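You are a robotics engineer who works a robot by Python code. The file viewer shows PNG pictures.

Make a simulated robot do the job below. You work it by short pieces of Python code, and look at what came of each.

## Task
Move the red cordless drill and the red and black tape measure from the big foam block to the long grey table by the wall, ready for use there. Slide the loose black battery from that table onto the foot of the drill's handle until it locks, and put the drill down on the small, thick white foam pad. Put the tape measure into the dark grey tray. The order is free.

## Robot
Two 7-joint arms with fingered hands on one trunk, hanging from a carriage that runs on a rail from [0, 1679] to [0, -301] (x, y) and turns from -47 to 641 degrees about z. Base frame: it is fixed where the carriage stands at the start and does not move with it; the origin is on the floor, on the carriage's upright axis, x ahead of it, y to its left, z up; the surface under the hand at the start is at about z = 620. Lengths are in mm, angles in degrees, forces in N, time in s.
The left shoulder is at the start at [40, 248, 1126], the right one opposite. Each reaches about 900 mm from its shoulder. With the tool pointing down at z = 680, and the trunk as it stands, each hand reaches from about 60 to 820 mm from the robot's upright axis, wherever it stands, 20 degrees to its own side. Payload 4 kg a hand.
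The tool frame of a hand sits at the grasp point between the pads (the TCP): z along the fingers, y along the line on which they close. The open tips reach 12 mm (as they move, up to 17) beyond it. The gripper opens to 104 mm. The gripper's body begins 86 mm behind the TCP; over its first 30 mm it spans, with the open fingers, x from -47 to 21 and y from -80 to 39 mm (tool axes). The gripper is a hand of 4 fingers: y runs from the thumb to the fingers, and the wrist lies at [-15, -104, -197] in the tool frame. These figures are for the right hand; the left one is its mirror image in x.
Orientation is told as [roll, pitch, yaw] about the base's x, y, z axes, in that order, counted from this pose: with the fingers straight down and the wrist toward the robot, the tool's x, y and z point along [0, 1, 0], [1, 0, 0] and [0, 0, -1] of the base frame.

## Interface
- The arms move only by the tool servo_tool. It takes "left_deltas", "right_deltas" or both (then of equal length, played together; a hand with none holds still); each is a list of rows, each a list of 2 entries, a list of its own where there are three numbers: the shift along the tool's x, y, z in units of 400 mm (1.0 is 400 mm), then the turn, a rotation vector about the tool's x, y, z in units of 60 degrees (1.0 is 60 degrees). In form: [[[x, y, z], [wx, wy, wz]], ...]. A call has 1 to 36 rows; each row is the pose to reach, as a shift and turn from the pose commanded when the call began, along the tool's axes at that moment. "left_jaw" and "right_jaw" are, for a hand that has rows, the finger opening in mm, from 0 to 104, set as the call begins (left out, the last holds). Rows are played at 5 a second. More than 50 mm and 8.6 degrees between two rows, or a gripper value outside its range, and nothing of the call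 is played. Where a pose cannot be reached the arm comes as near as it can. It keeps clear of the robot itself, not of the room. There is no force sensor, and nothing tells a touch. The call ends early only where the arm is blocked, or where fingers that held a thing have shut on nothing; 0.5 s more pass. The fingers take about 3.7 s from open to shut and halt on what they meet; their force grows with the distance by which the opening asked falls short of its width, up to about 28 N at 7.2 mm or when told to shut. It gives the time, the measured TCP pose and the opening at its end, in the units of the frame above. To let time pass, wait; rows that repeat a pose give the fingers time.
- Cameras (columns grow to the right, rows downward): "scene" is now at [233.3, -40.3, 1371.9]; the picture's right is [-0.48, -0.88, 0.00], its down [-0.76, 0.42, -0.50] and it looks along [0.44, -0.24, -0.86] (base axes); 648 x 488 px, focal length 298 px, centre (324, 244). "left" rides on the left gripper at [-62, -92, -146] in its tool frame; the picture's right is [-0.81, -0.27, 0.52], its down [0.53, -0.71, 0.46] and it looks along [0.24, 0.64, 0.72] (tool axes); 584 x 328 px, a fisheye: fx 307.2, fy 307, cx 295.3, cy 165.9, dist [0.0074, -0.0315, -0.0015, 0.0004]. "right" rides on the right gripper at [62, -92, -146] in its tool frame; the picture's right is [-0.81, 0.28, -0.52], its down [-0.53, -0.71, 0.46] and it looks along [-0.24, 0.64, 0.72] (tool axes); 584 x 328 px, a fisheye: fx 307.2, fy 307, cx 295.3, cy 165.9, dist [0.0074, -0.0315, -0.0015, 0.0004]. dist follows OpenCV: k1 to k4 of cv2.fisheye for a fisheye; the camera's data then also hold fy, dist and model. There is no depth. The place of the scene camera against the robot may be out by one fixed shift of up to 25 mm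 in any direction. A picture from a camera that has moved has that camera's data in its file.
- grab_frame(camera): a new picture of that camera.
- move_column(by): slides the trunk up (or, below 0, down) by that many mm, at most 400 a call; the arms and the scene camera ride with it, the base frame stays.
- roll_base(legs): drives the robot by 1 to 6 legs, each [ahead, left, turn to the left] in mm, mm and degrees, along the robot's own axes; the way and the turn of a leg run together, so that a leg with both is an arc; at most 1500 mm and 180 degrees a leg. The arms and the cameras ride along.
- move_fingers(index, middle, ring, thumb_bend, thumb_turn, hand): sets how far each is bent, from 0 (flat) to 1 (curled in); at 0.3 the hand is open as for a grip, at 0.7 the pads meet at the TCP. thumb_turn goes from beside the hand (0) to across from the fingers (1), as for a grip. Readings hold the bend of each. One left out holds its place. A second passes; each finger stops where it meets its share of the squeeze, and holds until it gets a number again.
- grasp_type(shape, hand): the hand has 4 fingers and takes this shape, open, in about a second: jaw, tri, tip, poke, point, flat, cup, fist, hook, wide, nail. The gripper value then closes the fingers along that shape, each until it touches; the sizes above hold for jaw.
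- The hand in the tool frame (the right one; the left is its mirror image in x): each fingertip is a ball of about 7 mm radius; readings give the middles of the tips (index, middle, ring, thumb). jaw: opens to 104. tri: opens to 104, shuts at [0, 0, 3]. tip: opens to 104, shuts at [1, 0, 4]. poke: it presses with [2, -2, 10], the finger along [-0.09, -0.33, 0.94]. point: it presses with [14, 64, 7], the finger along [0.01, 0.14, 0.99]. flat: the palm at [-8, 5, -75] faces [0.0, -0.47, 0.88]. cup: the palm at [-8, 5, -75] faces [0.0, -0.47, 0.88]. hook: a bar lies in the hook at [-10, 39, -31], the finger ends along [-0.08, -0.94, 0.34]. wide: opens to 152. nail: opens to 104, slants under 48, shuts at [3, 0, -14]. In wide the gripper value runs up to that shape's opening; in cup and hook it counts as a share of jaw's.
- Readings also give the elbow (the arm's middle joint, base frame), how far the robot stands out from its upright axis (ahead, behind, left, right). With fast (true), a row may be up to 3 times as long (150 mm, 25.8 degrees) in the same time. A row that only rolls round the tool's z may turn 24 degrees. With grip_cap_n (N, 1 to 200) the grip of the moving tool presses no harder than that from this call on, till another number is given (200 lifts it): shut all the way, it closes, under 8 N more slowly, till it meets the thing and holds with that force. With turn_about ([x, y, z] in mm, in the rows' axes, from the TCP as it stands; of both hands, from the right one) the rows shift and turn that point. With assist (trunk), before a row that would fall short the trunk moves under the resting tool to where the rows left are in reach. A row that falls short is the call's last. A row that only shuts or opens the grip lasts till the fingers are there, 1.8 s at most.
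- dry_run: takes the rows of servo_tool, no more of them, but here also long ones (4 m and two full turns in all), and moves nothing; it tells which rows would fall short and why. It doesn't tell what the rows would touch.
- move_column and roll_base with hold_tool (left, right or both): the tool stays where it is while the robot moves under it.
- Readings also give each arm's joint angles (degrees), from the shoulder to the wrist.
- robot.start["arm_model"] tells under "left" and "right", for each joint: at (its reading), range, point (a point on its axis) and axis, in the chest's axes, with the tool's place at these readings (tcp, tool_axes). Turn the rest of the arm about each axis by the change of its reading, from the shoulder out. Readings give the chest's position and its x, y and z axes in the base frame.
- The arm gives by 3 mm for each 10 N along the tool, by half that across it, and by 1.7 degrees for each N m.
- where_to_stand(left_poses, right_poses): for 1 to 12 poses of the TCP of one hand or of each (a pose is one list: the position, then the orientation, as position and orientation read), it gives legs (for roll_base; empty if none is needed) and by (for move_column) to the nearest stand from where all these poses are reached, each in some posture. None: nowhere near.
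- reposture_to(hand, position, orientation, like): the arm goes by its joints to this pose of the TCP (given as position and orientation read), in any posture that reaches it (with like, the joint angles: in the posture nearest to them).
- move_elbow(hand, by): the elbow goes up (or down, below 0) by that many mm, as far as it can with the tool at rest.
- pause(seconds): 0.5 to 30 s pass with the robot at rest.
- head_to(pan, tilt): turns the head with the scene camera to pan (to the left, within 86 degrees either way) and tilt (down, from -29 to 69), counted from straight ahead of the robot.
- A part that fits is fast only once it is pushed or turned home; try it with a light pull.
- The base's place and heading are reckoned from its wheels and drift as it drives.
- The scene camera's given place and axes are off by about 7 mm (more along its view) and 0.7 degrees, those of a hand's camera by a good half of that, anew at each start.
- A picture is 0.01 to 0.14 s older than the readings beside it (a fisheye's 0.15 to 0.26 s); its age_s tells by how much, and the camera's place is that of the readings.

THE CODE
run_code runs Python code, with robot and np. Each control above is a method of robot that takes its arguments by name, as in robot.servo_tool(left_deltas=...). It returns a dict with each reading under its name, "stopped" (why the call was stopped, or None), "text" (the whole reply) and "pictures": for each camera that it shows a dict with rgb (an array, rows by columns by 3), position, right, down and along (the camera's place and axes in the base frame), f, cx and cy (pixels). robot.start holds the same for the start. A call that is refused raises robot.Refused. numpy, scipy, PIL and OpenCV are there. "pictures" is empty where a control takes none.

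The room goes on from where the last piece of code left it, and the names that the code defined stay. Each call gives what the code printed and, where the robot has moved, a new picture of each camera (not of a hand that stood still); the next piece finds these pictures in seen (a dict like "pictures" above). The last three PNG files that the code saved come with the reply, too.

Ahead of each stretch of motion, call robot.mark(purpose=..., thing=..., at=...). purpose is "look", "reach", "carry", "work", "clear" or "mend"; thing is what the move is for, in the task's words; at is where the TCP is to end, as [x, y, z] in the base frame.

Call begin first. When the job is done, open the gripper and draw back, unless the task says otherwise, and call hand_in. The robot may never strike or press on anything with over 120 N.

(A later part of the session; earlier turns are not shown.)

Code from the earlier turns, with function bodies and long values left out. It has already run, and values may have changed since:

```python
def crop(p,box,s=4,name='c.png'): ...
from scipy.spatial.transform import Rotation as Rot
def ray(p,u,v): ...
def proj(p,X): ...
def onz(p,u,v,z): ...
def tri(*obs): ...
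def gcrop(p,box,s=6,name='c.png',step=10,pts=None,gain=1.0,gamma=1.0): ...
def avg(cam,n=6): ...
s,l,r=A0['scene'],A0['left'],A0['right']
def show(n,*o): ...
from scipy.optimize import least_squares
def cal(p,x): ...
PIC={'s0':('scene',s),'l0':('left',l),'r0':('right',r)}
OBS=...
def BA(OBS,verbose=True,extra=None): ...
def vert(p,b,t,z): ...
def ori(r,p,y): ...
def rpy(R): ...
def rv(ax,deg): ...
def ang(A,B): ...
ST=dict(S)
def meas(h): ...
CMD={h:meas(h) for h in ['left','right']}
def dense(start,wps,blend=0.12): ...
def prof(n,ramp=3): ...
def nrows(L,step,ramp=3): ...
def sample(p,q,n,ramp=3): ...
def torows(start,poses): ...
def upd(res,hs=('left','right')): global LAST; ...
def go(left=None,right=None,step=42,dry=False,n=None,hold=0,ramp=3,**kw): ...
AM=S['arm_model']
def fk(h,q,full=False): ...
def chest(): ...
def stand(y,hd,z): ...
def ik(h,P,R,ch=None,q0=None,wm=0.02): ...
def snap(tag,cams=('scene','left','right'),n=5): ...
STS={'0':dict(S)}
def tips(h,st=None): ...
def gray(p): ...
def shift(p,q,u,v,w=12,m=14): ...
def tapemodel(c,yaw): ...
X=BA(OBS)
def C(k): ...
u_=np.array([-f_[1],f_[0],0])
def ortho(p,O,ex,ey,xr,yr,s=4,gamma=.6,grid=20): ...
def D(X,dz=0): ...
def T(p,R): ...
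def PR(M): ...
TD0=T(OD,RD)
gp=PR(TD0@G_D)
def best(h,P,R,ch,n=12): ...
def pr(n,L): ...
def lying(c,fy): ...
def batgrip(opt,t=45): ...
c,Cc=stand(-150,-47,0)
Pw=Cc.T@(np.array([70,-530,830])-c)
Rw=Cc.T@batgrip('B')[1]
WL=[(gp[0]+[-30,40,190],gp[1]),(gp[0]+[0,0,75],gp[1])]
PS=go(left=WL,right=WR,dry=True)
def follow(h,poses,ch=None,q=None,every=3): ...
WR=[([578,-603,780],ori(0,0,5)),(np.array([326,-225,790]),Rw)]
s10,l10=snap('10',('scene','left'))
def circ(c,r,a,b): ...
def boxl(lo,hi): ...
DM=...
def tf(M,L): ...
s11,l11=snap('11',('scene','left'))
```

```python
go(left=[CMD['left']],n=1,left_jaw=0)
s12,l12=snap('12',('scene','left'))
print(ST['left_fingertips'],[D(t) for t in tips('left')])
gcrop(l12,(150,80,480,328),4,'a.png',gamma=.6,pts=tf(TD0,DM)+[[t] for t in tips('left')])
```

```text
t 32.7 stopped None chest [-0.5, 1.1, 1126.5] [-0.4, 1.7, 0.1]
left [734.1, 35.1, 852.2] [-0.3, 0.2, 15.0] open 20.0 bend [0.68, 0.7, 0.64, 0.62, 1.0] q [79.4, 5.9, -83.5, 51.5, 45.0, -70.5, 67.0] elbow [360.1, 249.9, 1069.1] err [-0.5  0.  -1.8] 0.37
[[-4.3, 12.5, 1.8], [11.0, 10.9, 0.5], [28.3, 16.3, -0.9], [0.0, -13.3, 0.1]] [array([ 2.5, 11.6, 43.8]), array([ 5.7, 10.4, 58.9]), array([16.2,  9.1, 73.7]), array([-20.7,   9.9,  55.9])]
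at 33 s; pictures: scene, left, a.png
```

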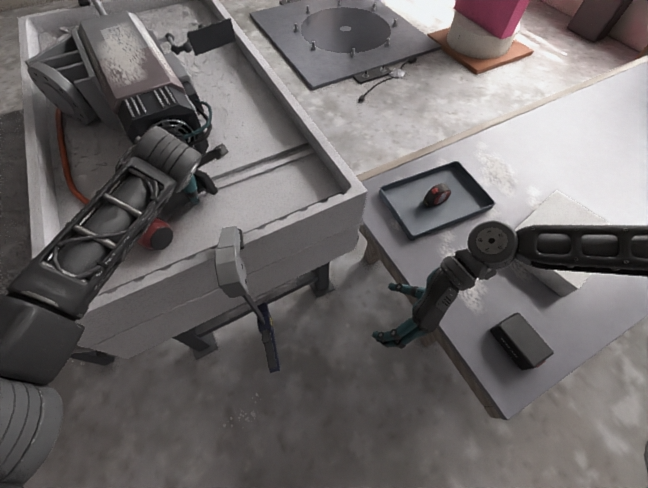

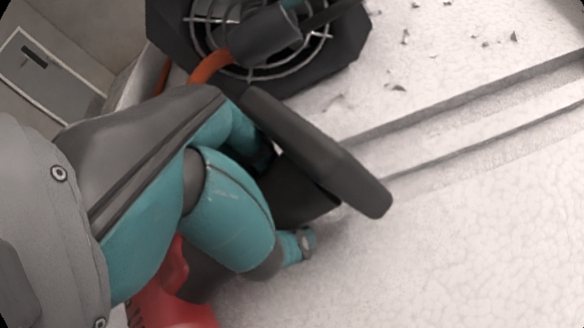

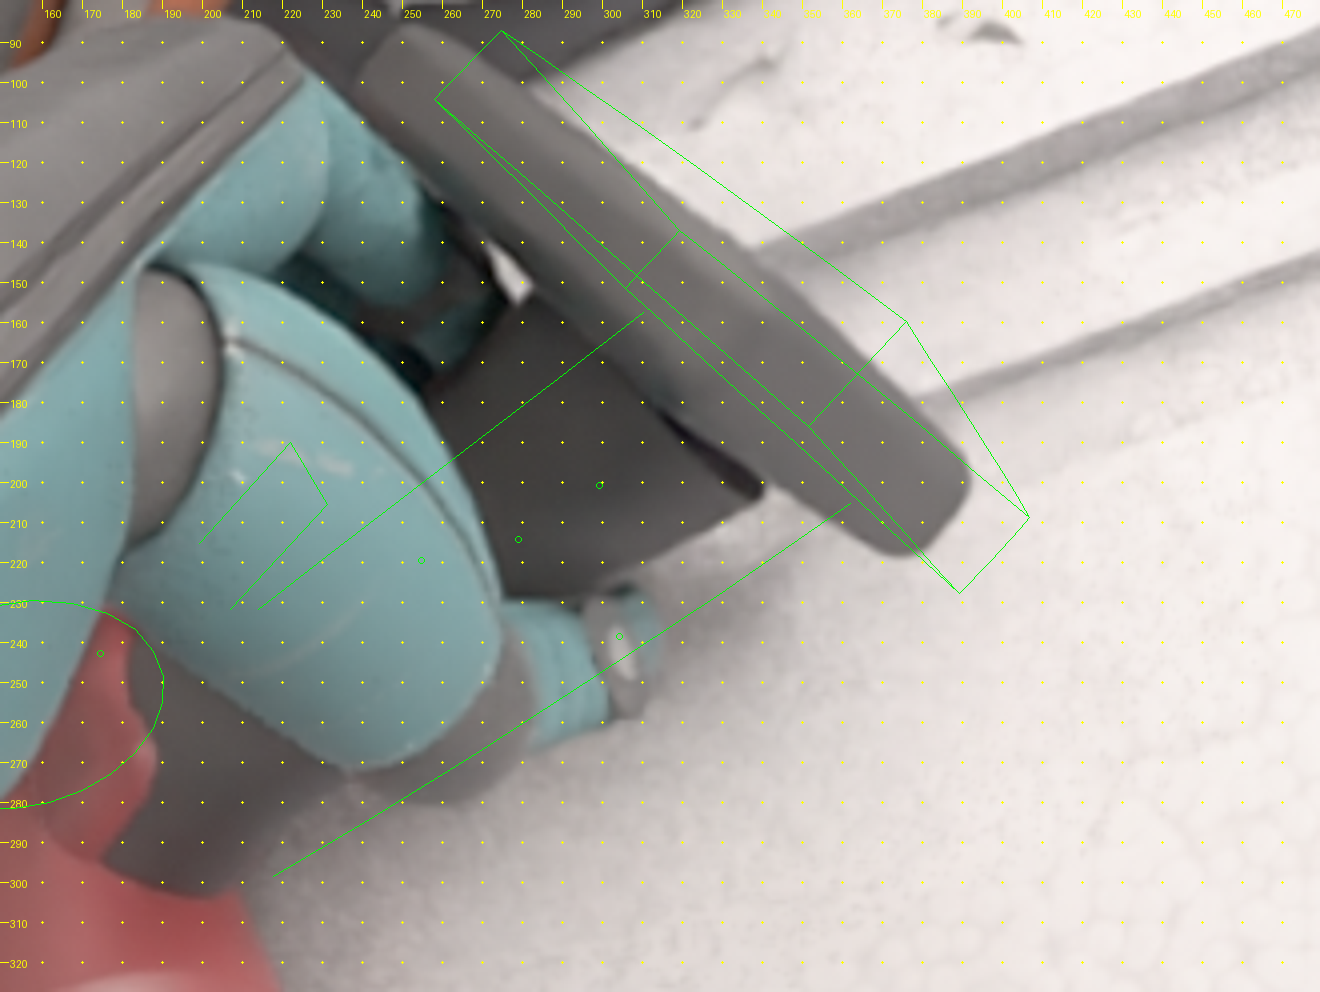

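```python
from scipy.spatial import ConvexHull
from scipy import ndimage as ndi
OBS['dirbtn']+=[('l11',175,252.5)]
OBS['label']+=[('l10',207.3,307)]
X=BA(OBS,verbose=False); print(X['dirbtn'],X['label'],X['cap'],X['bit'],X['tcorner'])
def fib(n):
    i=np.arange(n)+.5; ph=np.arccos(1-2*i/n); th=np.pi*(1+5**.5)*i
    return np.stack([np.cos(th)*np.sin(ph),np.sin(th)*np.sin(ph),np.cos(ph)],1)
SPH=fib(150); SG=np.array([[i,j,k] for i in(-1,1) for j in(-1,1) for k in(-1,1)])
def rbox(c,h,r): 
    return np.concatenate([np.array(c)+g*(np.array(h)-r)+r*np.concatenate([np.abs(SPH[::4]),np.eye(3)])*g for g in SG])
def rays(p,pts): return np.array([ray(p,*q)[1] for q in pts])
def hulld(p,Xw,dirs):
    # signed distance (px, about) of viewing rays from the outline of a convex body
    z=Xw.mean(0)-p['position']; z/=np.linalg.norm(z); x=np.cross(p['down'],z); x/=np.linalg.norm(x); y=np.cross(z,x)
    V=Xw-p['position']; q=np.stack([V@x,V@y],1)/(V@z)[:,None]; e=ConvexHull(q).equations
    d=np.stack([dirs@x,dirs@y],1)/(dirs@z)[:,None]
    return (d@e[:,:2].T+e[:,2]).max(1)*300
def snapedge(p,pts,w=1.6):
    g=ndi.gaussian_filter(gray(p),0.7); gy,gx=np.gradient(g); out=[]
    for u,v in pts:
        n=np.array([ndi.map_coordinates(gx,[[v],[u]],order=1)[0],ndi.map_coordinates(gy,[[v],[u]],order=1)[0]]); n/=np.linalg.norm(n)+1e-9
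        t=np.linspace(-w,w,33); U=u+t*n[0]; V=v+t*n[1]
        m=ndi.map_coordinates(gx,[V,U],order=3)*n[0]+ndi.map_coordinates(gy,[V,U],order=3)*n[1]
        k=m.argmax(); out.append((U[k],V[k]))
    return out
FE={'l10':[(315.5,170),(318,163.5),(326,158),(333,159.5),(350,172.5),(365,185),(385,203),(400,216),(411,228),(419,240),(420.5,247),(417,254),(410,259.5),(330,187),(347,205)],
'l11':[(300,114.5),(310,122),(335,141),(360,161),(374,173),(388,192),(400,211),(402.5,219),(397,229),(387,236),(300,153),(285,137),(270,105)],
'r5':[(280,46),(305,46.5),(312,48.5),(315,54),(312,59),(300,72),(291,82.5),(275,85.5),(252,88),(242,89.5),(237,86),(235,81),(240,70)],
'r6':[(300,4),(328,7),(334,11),(337,15.5),(325,31),(311,47),(290,49.5),(256,51.5),(250,44),(256,30)],
's9':[(178,170),(189,166.5),(200,172.5),(209,177),(217,186),(220,196),(216,200),(183,178),(186,183)],
'l9':[(486,66),(486,75),(486.5,84),(492,88),(500,66),(520,71),(526,73.5),(527,80),(526,90),(524,96)]}
FD={k:rays(C(k),snapedge(PIC[k][1],v)) for k,v in FE.items()}
def dT(x): return T(x[:3],Rot.from_rotvec(np.radians(x[3:6])).as_matrix())
def f(x):
    M=TD0@dT(x); B=rbox([0,0,10.5],x[6:9],x[9]); res=[]
    for k in FD:
        W=tf(M,[B])[0]+(np.array([-1,-1,x[10]]) if k[0]=='r' else 0)
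        res.append(hulld(C(k),W,FD[k]))
    return np.concatenate(res+[[(x[10]+6)/1.5],x[3:6]/3])
o=least_squares(f,[0,0,0,0,0,0,44,29,7.5,4,-6],loss='soft_l1',diff_step=None,x_scale=1.)
print(np.round(o.x,1).tolist(),np.std(o.fun)); print(o.fun)
```

```text
scene [-10.0, 5.86, -6.65, -0.5, -0.17, -0.6]
left [0.08, -0.2, 0.64, -0.08, -0.06, 0.32]
right [0.95, 0.93, -0.38, -0.17, -0.03, 0.05]
[724.2 110.8 881.3] [700.1 143.1 891. ] [648.5 110.  861.7] [793.6 203.5 860.2] [ 766.7 -374.   616.4]
[-1.2, 3.2, 1.1, 1.1, 0.6, -1.1, 45.1, 29.1, 7.7, 1.9, -6.2] 1.0046709975263963
[ 0.4  1.8  0.3  0.6  0.8  1.3  1.3  1.5 -0.1  0.9 -0.1 -0.4 -1.4  1.7
  1.4 -0.9 -0.8 -0.7 -0.2 -0.4  0.   0.7 -1.2  1.7  0.2 -2.3 -2.5 -1.
  2.4  1.7  1.1  0.3 -0.8 -1.  -1.2 -0.8 -1.1 -1.6 -1.3 -0.4  0.8 -1.
 -1.8 -1.8 -0.5  0.2  0.6  2.3  0.9  0.7  0.2 -0.2  0.7  0.4  0.4  0.6
  0.2  0.2 -0.4 -0.5  0.  -0.3 -0.1  0.1 -0.3  0.1 -0.2 -0.   0.1 -0.3
 -0.1  0.4  0.2 -0.4]
at 33 s; pictures: none, as the robot has not moved
```

```python
res=robot.grab_frame(camera='left'); print(res['text']); print(res.keys())
s13,l13=snap('13',('scene','left'))
gcrop(l13,(100,70,420,328),4,'a.png',gamma=.6)
gcrop(s13,(115,140,235,260),9,'b.png',gamma=.6,pts=tf(TD0,DM))
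```

```text
taken
dict_keys(['stopped', 'text', 'taken', 'pictures'])
at 33 s; pictures: a.png, b.png
```

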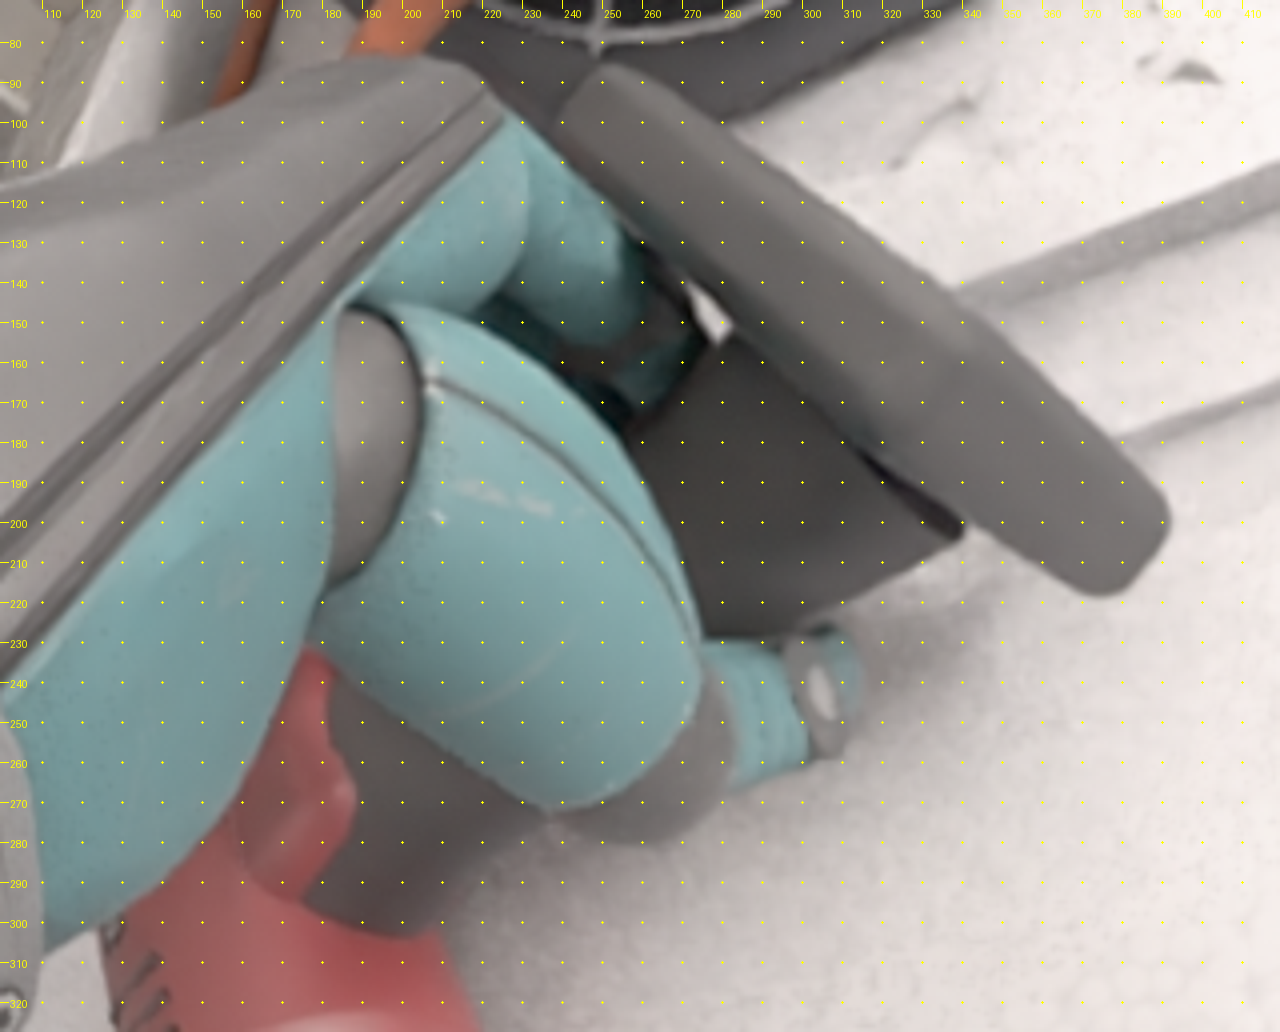

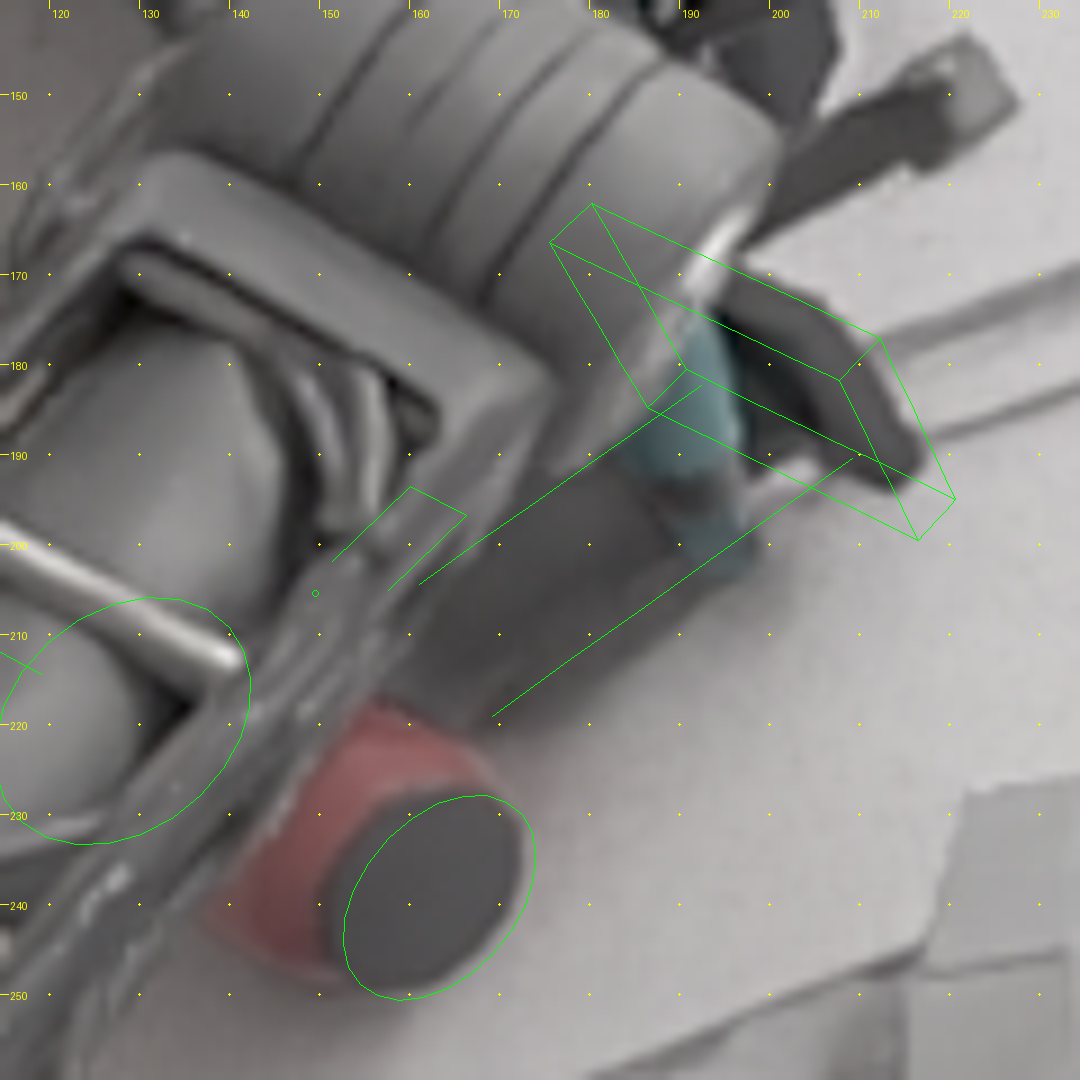

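```python
res=robot.move_fingers(index=1,middle=1,ring=1,thumb_bend=0.8,hand='left'); upd(res,['left'])
print(res['text'][:600])
s14,l14=snap('14',('scene','left'))
gcrop(l14,(100,70,420,328),4,'a.png',gamma=.6)
gcrop(s14,(115,140,235,260),9,'b.png',gamma=.6,pts=tf(TD0,DM))
```

```text
t 33.7 stopped None chest [-0.3, 0.1, 1126.1] [-0.4, 1.7, 0.1]
left [734.0, 34.7, 851.7] [-0.8, 0.2, 14.9] open 14.3 bend [0.71, 0.72, 0.68, 0.66, 1.0] q [79.3, 6.1, -83.4, 51.8, 45.0, -70.1, 67.2] elbow [362.3, 247.8, 1070.3] err [-0.6 -0.4 -2.3] 0.82
t: 33.7
left_position: [734.0, 34.7, 851.7]
left_orientation: [-0.8, 0.2, 14.9]
left_opening: 14.3
left_shape: fingers
left_bend: [0.71, 0.72, 0.68, 0.66, 1.0]
left_fingertips: [[-5.5, 8.8, -0.4], [10.3, 4.9, -0.6], [29.1, 11.5, -1.7], [-0.4, -18.6, 3.9]]
left_joint angles: [79.3, 6.1, -83.4, 51.8, 45.0, -70.1, 67.2]
left_elbow: [362.3, 247.8, 1070.3]
right_position: [323.6, -225.7, 790.6]
right_orientation: [-45.0, 0.1, 137.0]
right_opening: 95.0
right_shape: jaw
right_bend: [0.33, 0.33, 0.33, 0.34, 0.98]
right_fingertips: [[5.6, 55.2, 4.1], [-10.7, 54.5, 4.2], [-28.8, 54.6, 0.0], [-0.1, -55.
at 34 s; pictures: scene, left, a.png, b.png
```

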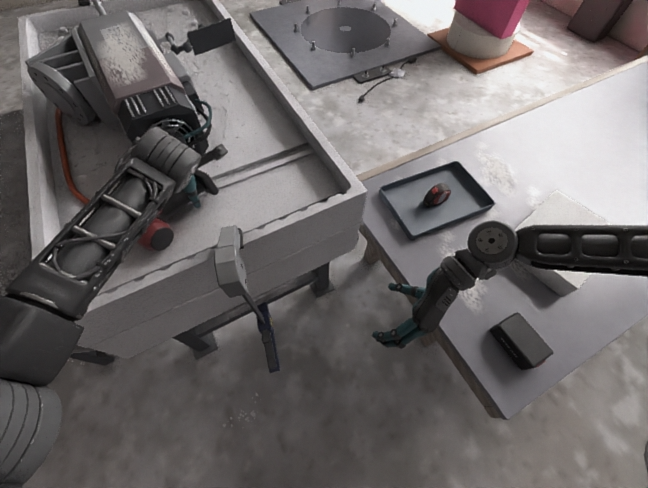

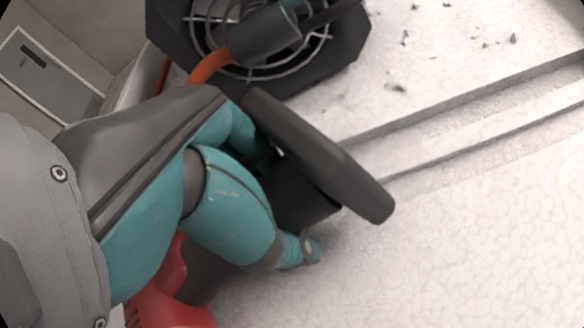

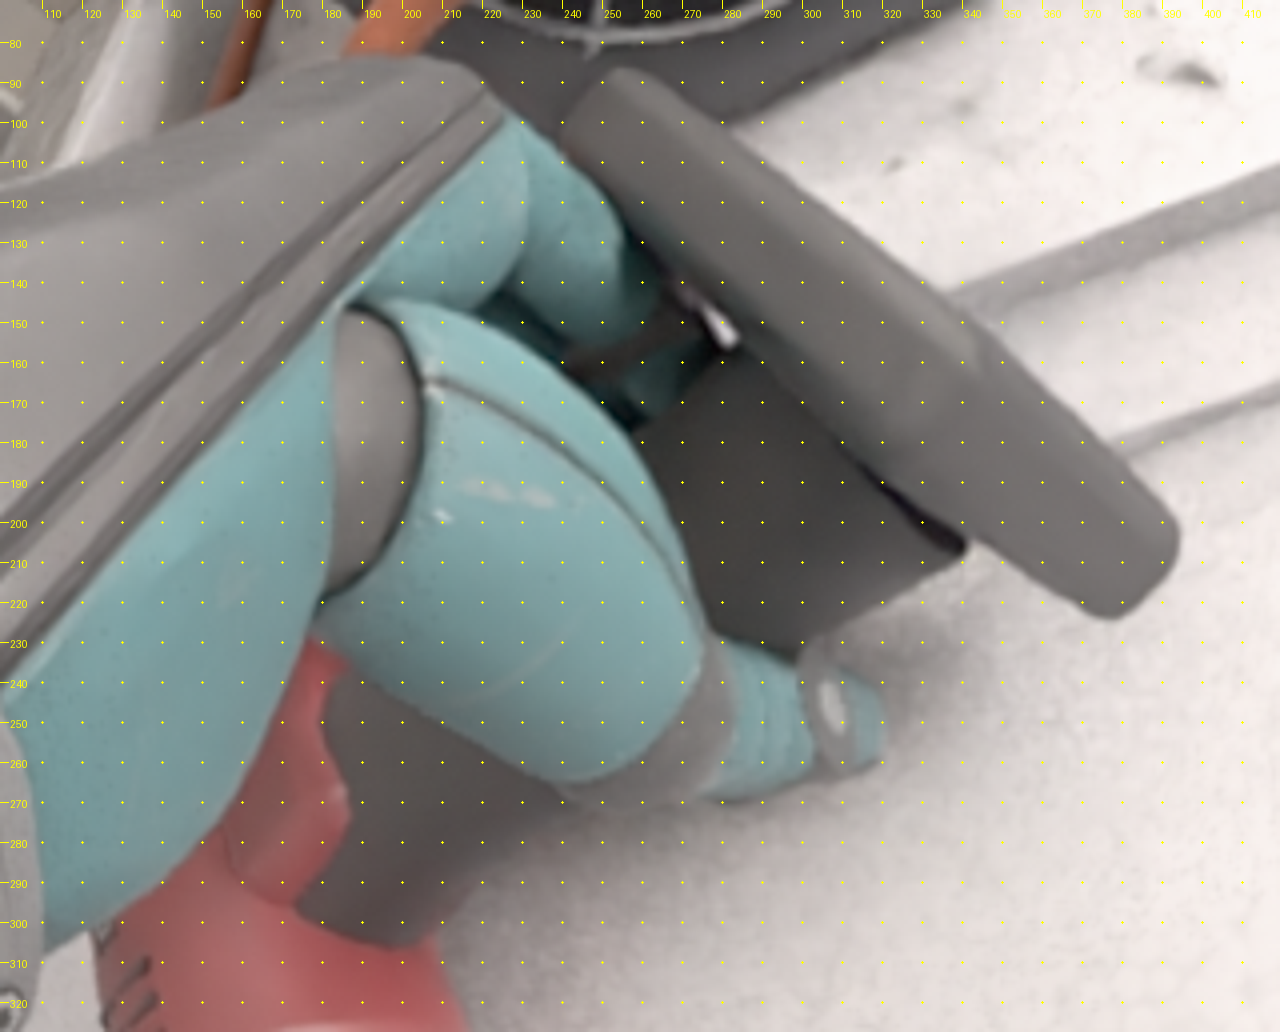

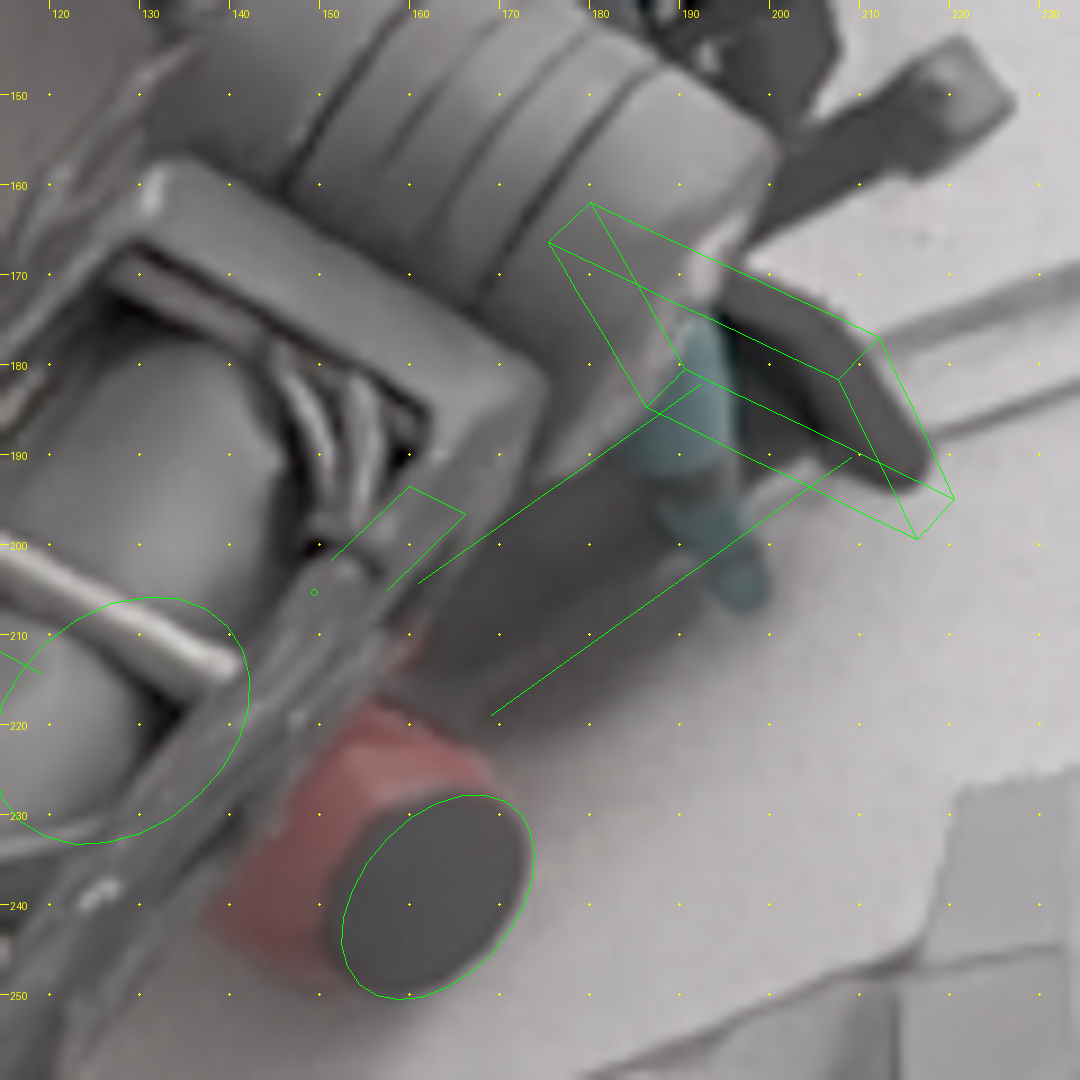

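```python
robot.mark(purpose='carry',thing='red cordless drill',at=[235,-517,730])
go(left=[(CMD['left'][0]+[0,0,40],CMD['left'][1])],step=12)
s15,l15=snap('15',('scene','left'))
print(ST['left_fingertips'],shift(l14,l15,185,280,18,20),shift(l14,l15,380,205,18,20))
gcrop(l15,(100,70,420,328),4,'a.png',gamma=.6)
gcrop(s15,(105,125,235,260),8,'b.png',gamma=.6)
```

```text
t 35.9 stopped None chest [-0.4, 0.0, 1126.1] [-0.4, 1.7, 0.1]
left [733.4, 34.2, 892.3] [-0.1, 0.3, 15.0] open 14.2 bend [0.71, 0.72, 0.67, 0.66, 1.0] q [82.3, 6.2, -81.2, 52.6, 46.2, -74.0, 64.9] elbow [363.1, 253.0, 1084.9] err [-1.2 -0.9 -1.7] 0.33
[[-5.5, 8.8, -0.4], [9.6, 5.9, 0.3], [27.9, 13.3, -1.7], [-0.4, -18.6, 3.9]] [0.2, -1.4, 0.97] [0.1, 0.6, 0.97]
at 36 s; pictures: scene, left, a.png, b.png
```

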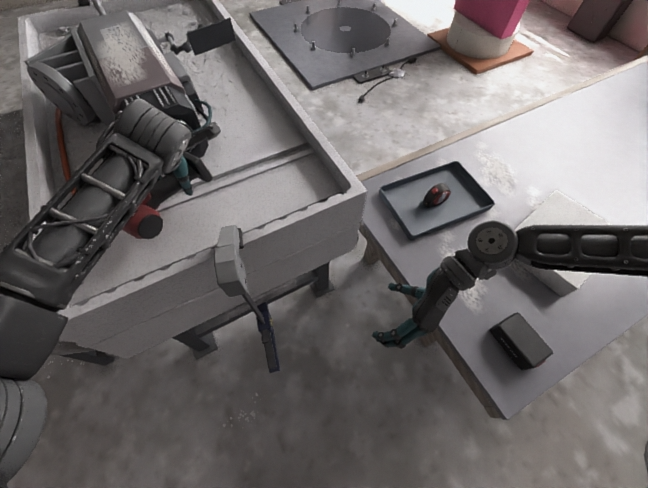

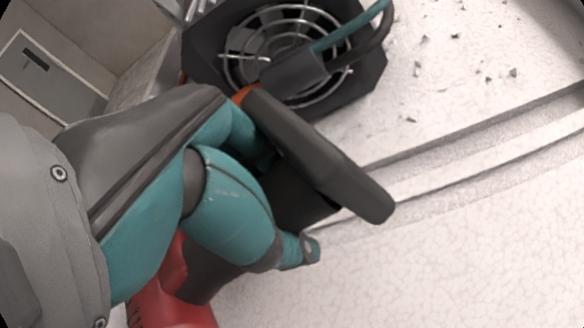

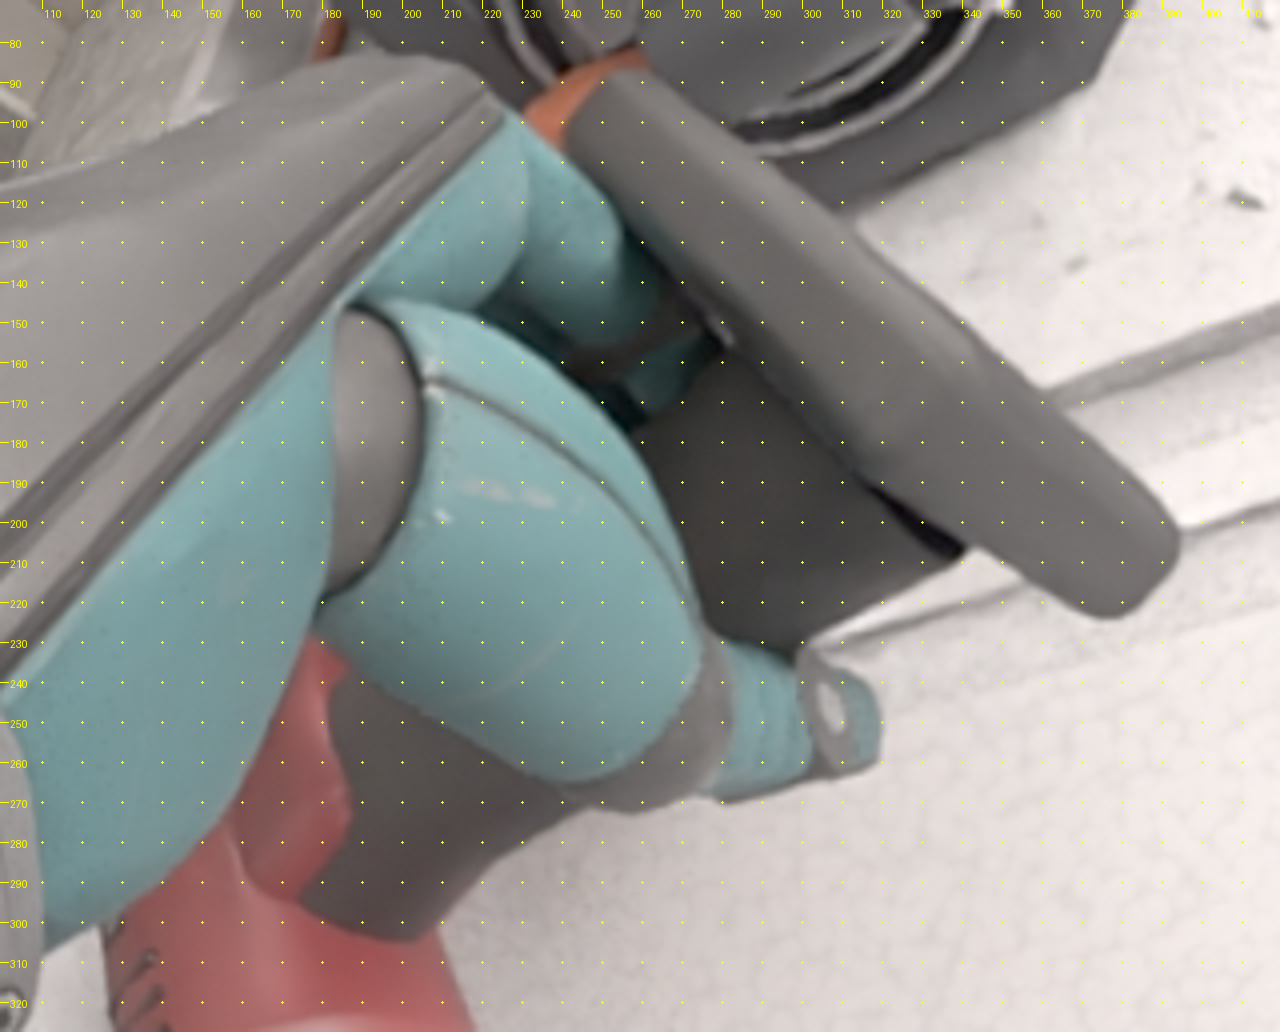

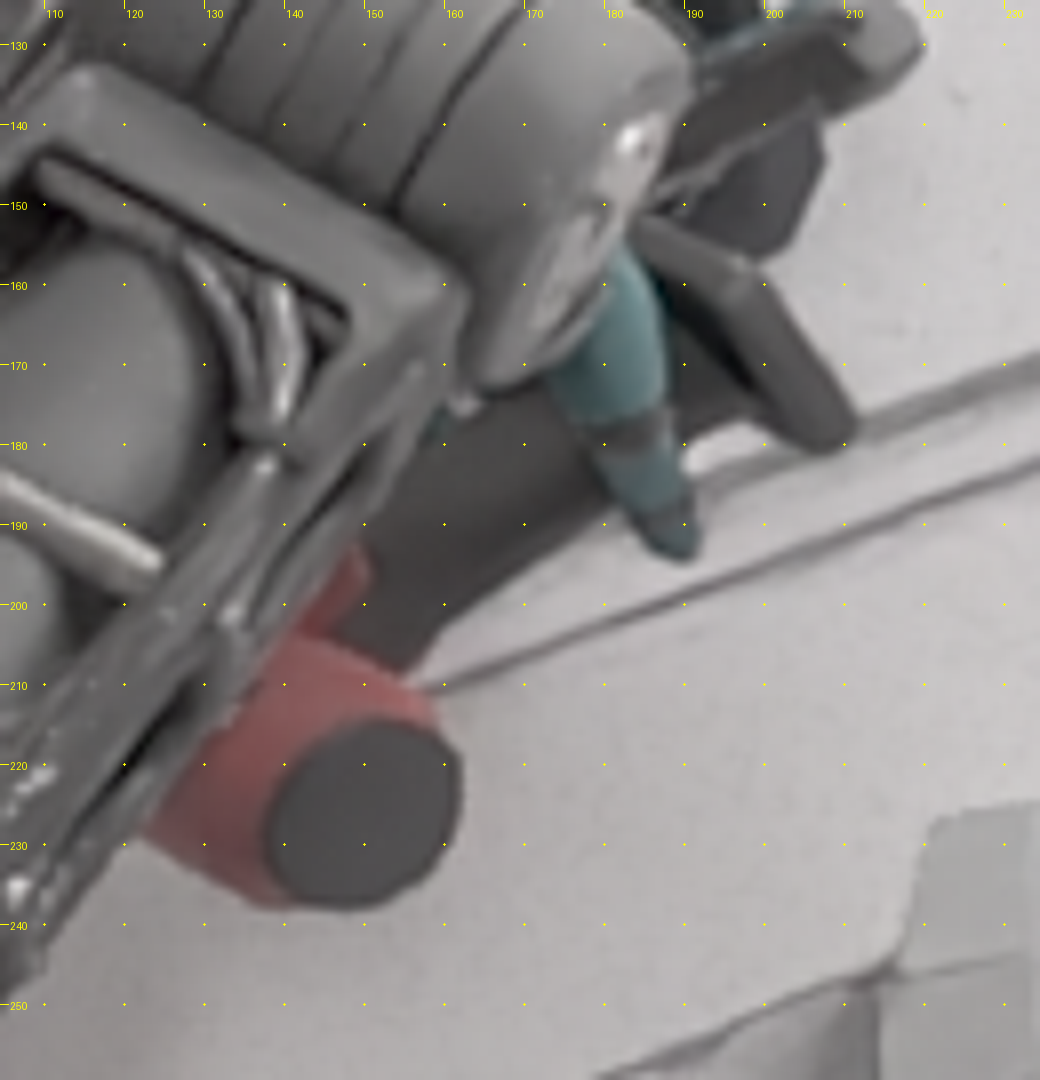

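```python
TF0=TD0@dT(o.x)@T([0,0,2.8],np.eye(3))
inv=np.linalg.inv
for n in ('cap','bit','dirbtn','label'): print(n,tf(inv(TF0),[[X[n]]])[0][0])
FOOT=rbox([0,0,7.7],[45.1,29.1,7.7],2.5)
CAPC=np.array([-40.5,0,158.]); BIT=np.array([132,0,158.])
CAP=circ(CAPC,25,[0,1,0],[0,0,1])
DM=boxl([-45,-29,0],[45,29,15.4])+[CAP,circ([57,0,158],31,[0,1,0],[0,0,1]),np.linspace([85,0,158],BIT,5),
    np.linspace([-37,0,16],[-14,0,116],6),np.linspace([11,0,16],[28,0,96],6),np.array([[33,0,101],[33,0,75],[51,0,75],[51,0,101]])]
def TL(tag,h='left'): st=STS[tag]; return T(st[h+'_position'],ori(*st[h+'_orientation']))
def fitpose(M0,edges=(),points=(),prior=(20,20,20,10,10,10),snap_=True):
    E=[(C(k),B,rays(C(k),snapedge(PIC[k][1],v) if snap_ else v),w) for k,B,v,w in edges]; Pp=[(C(k),X_,uv,w) for k,X_,uv,w in points]
    def f(x):
        M=M0@dT(x); res=[x/np.array(prior)]
        for p,B,d,w in E: res.append(w*hulld(p,tf(M,[B])[0],d))
        for p,X_,uv,w in Pp: res.append(w*(proj(p,tf(M,[[X_]])[0])[0]-uv))
        return np.concatenate(res)
    o=least_squares(f,np.zeros(6)+1e-3,loss='soft_l1',jac='3-point',x_scale=1.)
    print('dx',o.x,'sd',np.sqrt(np.diag(inv(o.jac.T@o.jac))),'res',o.fun[6:])
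    return M0@dT(o.x)
LF=[(270,95),(290,111),(315,129),(340,149),(370,176),(387,191),(394.5,204),(392,213),(384,221.5),(376,224),(360,215),(348,207),(243,93),(252,86.5)]
TD15=fitpose(T([0,0,40],np.eye(3))@TF0@dT(np.array([0,-15,0,-6,0,0])),[('l15',FOOT,LF,1),('s15',FOOT,[(190,152.5),(197,155.5),(202,162),(208,171),(211,178),(207,181),(203,180)],1.5),
  ('s15',CAP,[(137.5,229),(141,220),(152,214.3),(160,217),(162.3,223),(158,233.5),(148,238),(140,235.5)],1.5)])
H_D=inv(TL('15'))@TD15; print(np.round(H_D,3).tolist()); print('tcp in drill',inv(H_D)[:3,3],'tips',tf(inv(TD15),[tips('left')])[0])
gcrop(l15,(100,70,420,328),4,'a.png',gamma=.6,pts=tf(TD15,DM))
gcrop(s15,(105,125,235,260),8,'b.png',gamma=.6,pts=tf(TD15,DM))
```

```text
cap [-39.6  -0.7 156.9]
bit [132.9   4.1 158.2]
dirbtn [ 25.1 -19.8 117.4]
label [ 22.2 -28.9 157.7]
dx [-1.5 -8.8  1.9  1.2 -0.1  3.3] sd [0.6 1.  0.4 0.6 0.5 1.2] res [ 0.3 -0.   0.7 -0.   0.5  2.  -0.6  0.1 -0.3 -1.7  1.3  1.7  0.8 -1.2
  0.2  0.4 -0.4  0.6  0.7  0.5  0.4  0.6  0.3 -0.2 -0.   0.3  1.2  0.1
  1. ]
[[0.295, -0.072, 0.953, -41.125], [0.955, -0.012, -0.296, 19.483], [0.033, 0.997, 0.065, -30.12], [0.0, 0.0, 0.0, 1.0]]
tcp in drill [-5.5 27.3 46.9] tips [[  1.3  27.2  39. ]
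 [  3.   26.8  54.3]
 [ 15.4  23.4  69.5]
 [-23.3  31.5  52.3]]
at 36 s; pictures: a.png, b.png
```

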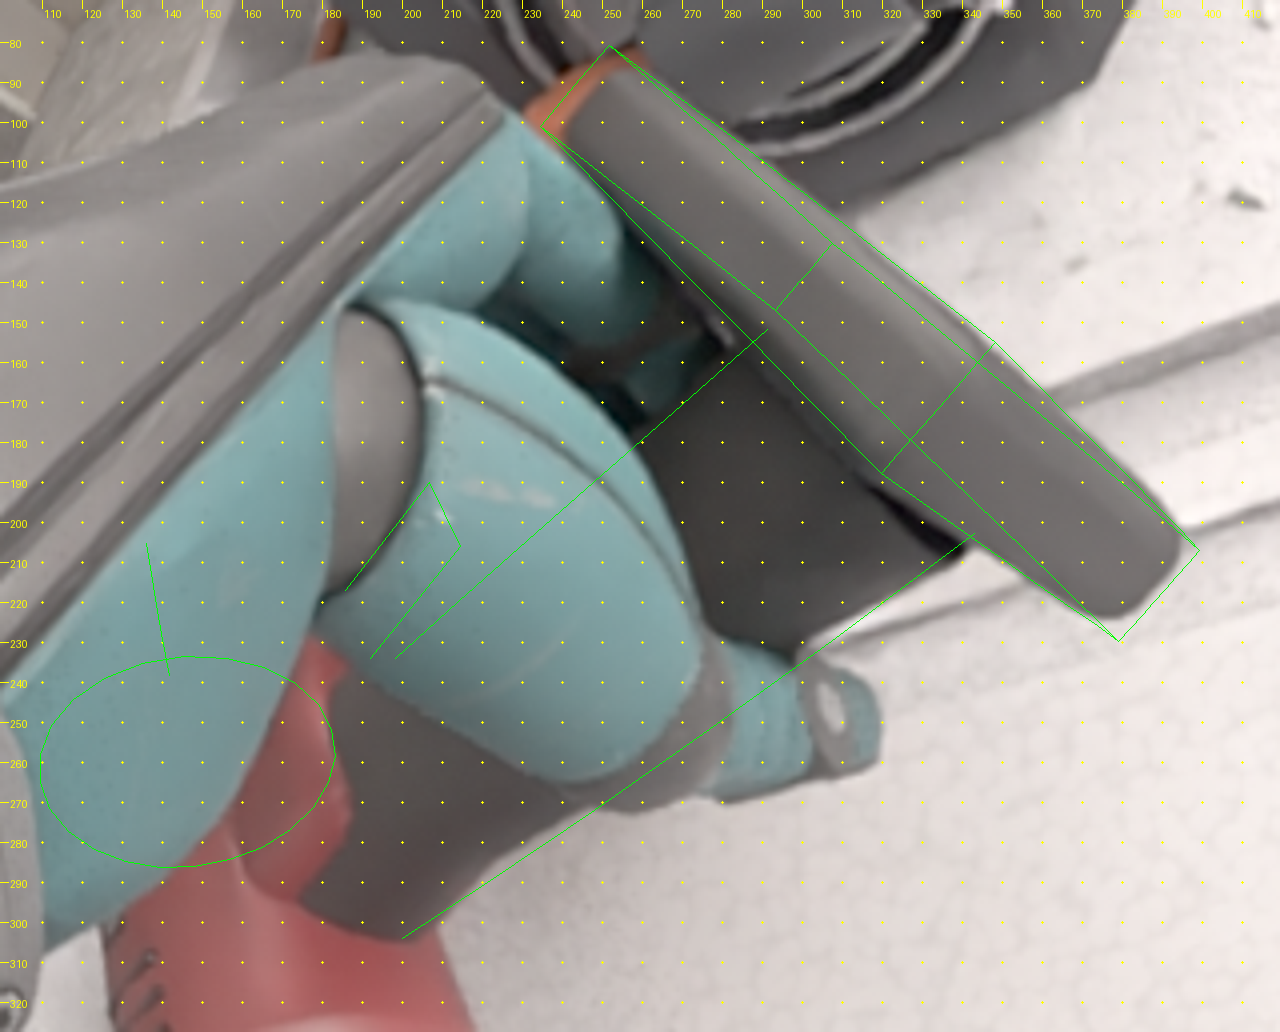

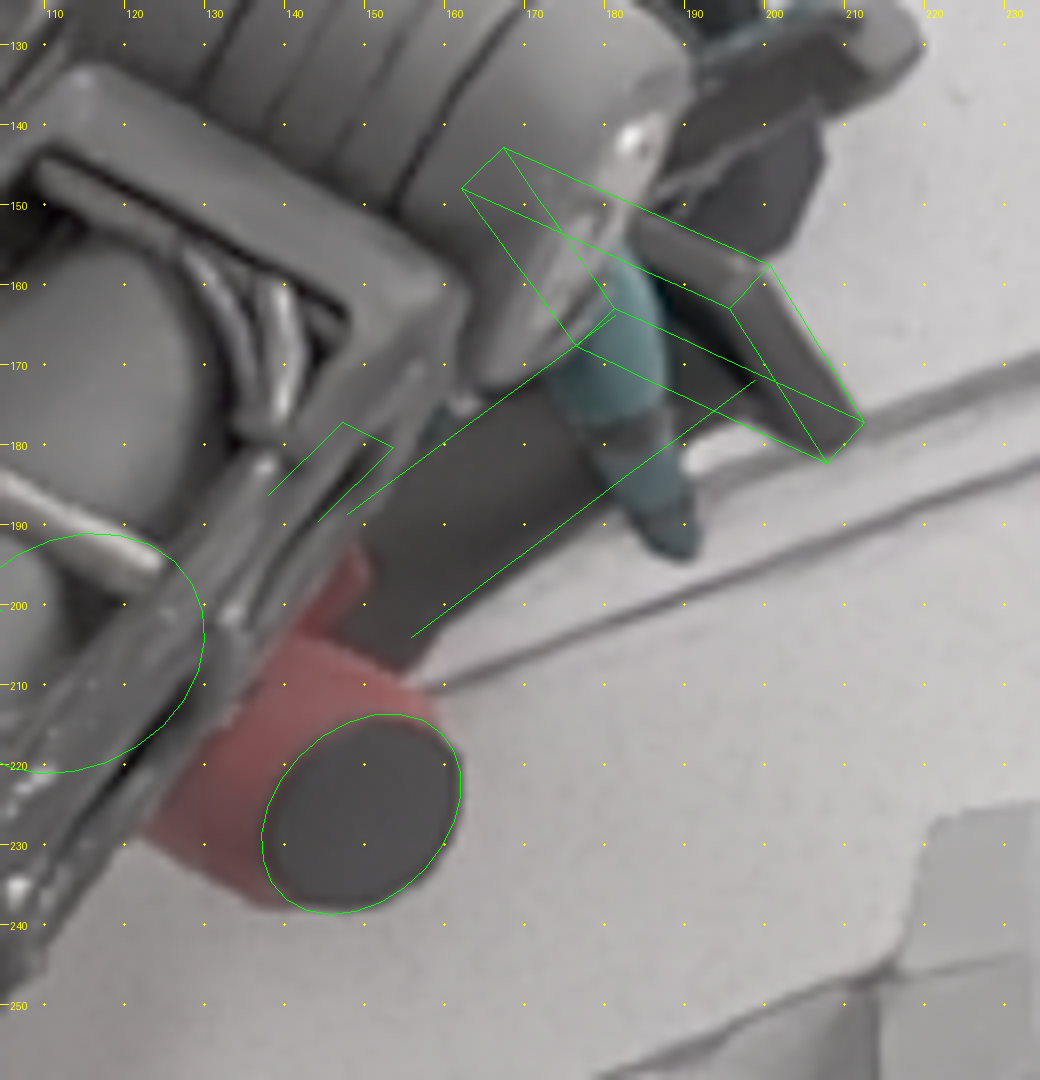

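```python
r15,=snap('15',('right',))
print(onz(r15,232,90,0),onz(r15,305,124,0),onz(s15,647,487,0),onz(s15,500,487,0))
gcrop(r15,(0,0,584,328),2,'a.png',gamma=.6,step=0)
def ikz(h,P,R,ch,q0,ez):
    c,Cc=ch; Pl=Cc.T@(np.array(P)-c); Rl=Cc.T@R; rg=np.array(AM[h]['range'])
    def f(q):
        p,Rt,pts=fk(h,q,True); return np.concatenate([p-Pl,300*Rot.from_matrix(Rl.T@Rt).as_rotvec(),[0.1*(pts[3][2]+c[2]-ez)]])
    o=least_squares(f,np.clip(q0,rg[:,0]+1,rg[:,1]-1),bounds=(rg[:,0],rg[:,1]),max_nfev=80); pts=fk(h,o.x,True)[2]
    return o.x,round(float(np.linalg.norm(o.fun[:6])),1),Cc@pts[3]+c
def Ltool(M): return PR(M@inv(H_D))
TJ=T([215,-517,668],rv([0,0,1],180))
for st in [(-100,-47,1126),(-200,-47,1126),(-301,-47,1126)]:
    for ez in (880,950,1020,1080):
        print(st,ez,ikz('left',*Ltool(TJ),stand(*st),np.array([47,28,-104,99,-100,-20,50.]),ez))
    print('  R',ikz('right',*batgrip('B'),stand(*st),np.array(ST['right_joint angles']),980))
```

```text
[-81.9 927.4   0. ] [ -79.5 2138.6    0. ] [-530.  -957.3    0. ] [-277.  -485.8    0. ]
(-100, -47, 1126) 880 (array([  46.7,   23.1,  -94.3,   81.1, -164. ,  -20.8,  105.5]), 0.3, array([434.3, -56.4, 911.4]))
(-100, -47, 1126) 950 (array([  57.8,   20.9, -110. ,   81.1, -132.7,  -26. ,   84.7]), 0.0, array([450.8, -89.2, 950. ]))
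(-100, -47, 1126) 1020 (array([  74.9,   10. , -136.6,   81.1,  -97.9,  -42.6,   70.8]), 0.0, array([ 443.6, -159.6, 1020. ]))
(-100, -47, 1126) 1080 (array([  80.5,    3. , -147. ,   81.2,  -87.2,  -50.8,   70.3]), 0.4, array([ 424.7, -190.9, 1046.7]))
  R (array([  26.4,   63.7,  -66.6,   98.9,  125.6,  -46.7, -159.1]), 0.0, array([-299.3, -551.4,  980. ]))
(-200, -47, 1126) 880 (array([  39.2,   38.1,  -92.4,   98.3, -164. ,  -18.8,   97.7]), 0.4, array([455. , -65.9, 912.5]))
(-200, -47, 1126) 950 (array([  53.2,   35.9, -110. ,   98.3, -131.4,  -24.6,   73.5]), 0.0, array([ 479.3, -105.5,  950. ]))
(-200, -47, 1126) 1020 (array([  74.1,   23.5, -138.1,   98.3,  -99. ,  -43.1,   58. ]), 0.0, array([ 485.9, -195. , 1020. ]))
(-200, -47, 1126) 1080 (array([  79.8,   16.6, -147. ,   98.4,  -90.6,  -51.2,   57.1]), 0.4, array([ 473.5, -231.8, 1044.6]))
  R (array([  25.4,   64.7,  -75.2,  112.6,  115.5,  -32.4, -149.4]), 0.0, array([-306.5, -647.1,  980. ]))
(-301, -47, 1126) 880 (array([  30.8,   52.1,  -91.6,  110.2, -164. ,  -21.5,   89.7]), 0.6, array([459.8, -82.2, 933.6]))
(-301, -47, 1126) 950 (array([  40.5,   51.4, -103. ,  110.3, -147.5,  -23.8,   76.6]), 0.0, array([ 477.2, -104.1,  950. ]))
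(-301, -47, 1126) 1020 (array([  72.4,   36.1, -143. ,  110.3, -104.9,  -44.9,   50. ]), 0.0, array([ 510.1, -226. , 1020. ]))
(-301, -47, 1126) 1080 (array([  75.3,   32.9, -147. ,  110.4, -101.2,  -48.4,   48.9]), 0.5, array([ 508.6, -244.9, 1029.3]))
  R (array([  40.8,   60.3, -102.6,  121.7,   93.1,  -13.7, -125.5]), 0.0, array([-269.6, -767.3,  980. ]))
at 36 s; pictures: a.png
```

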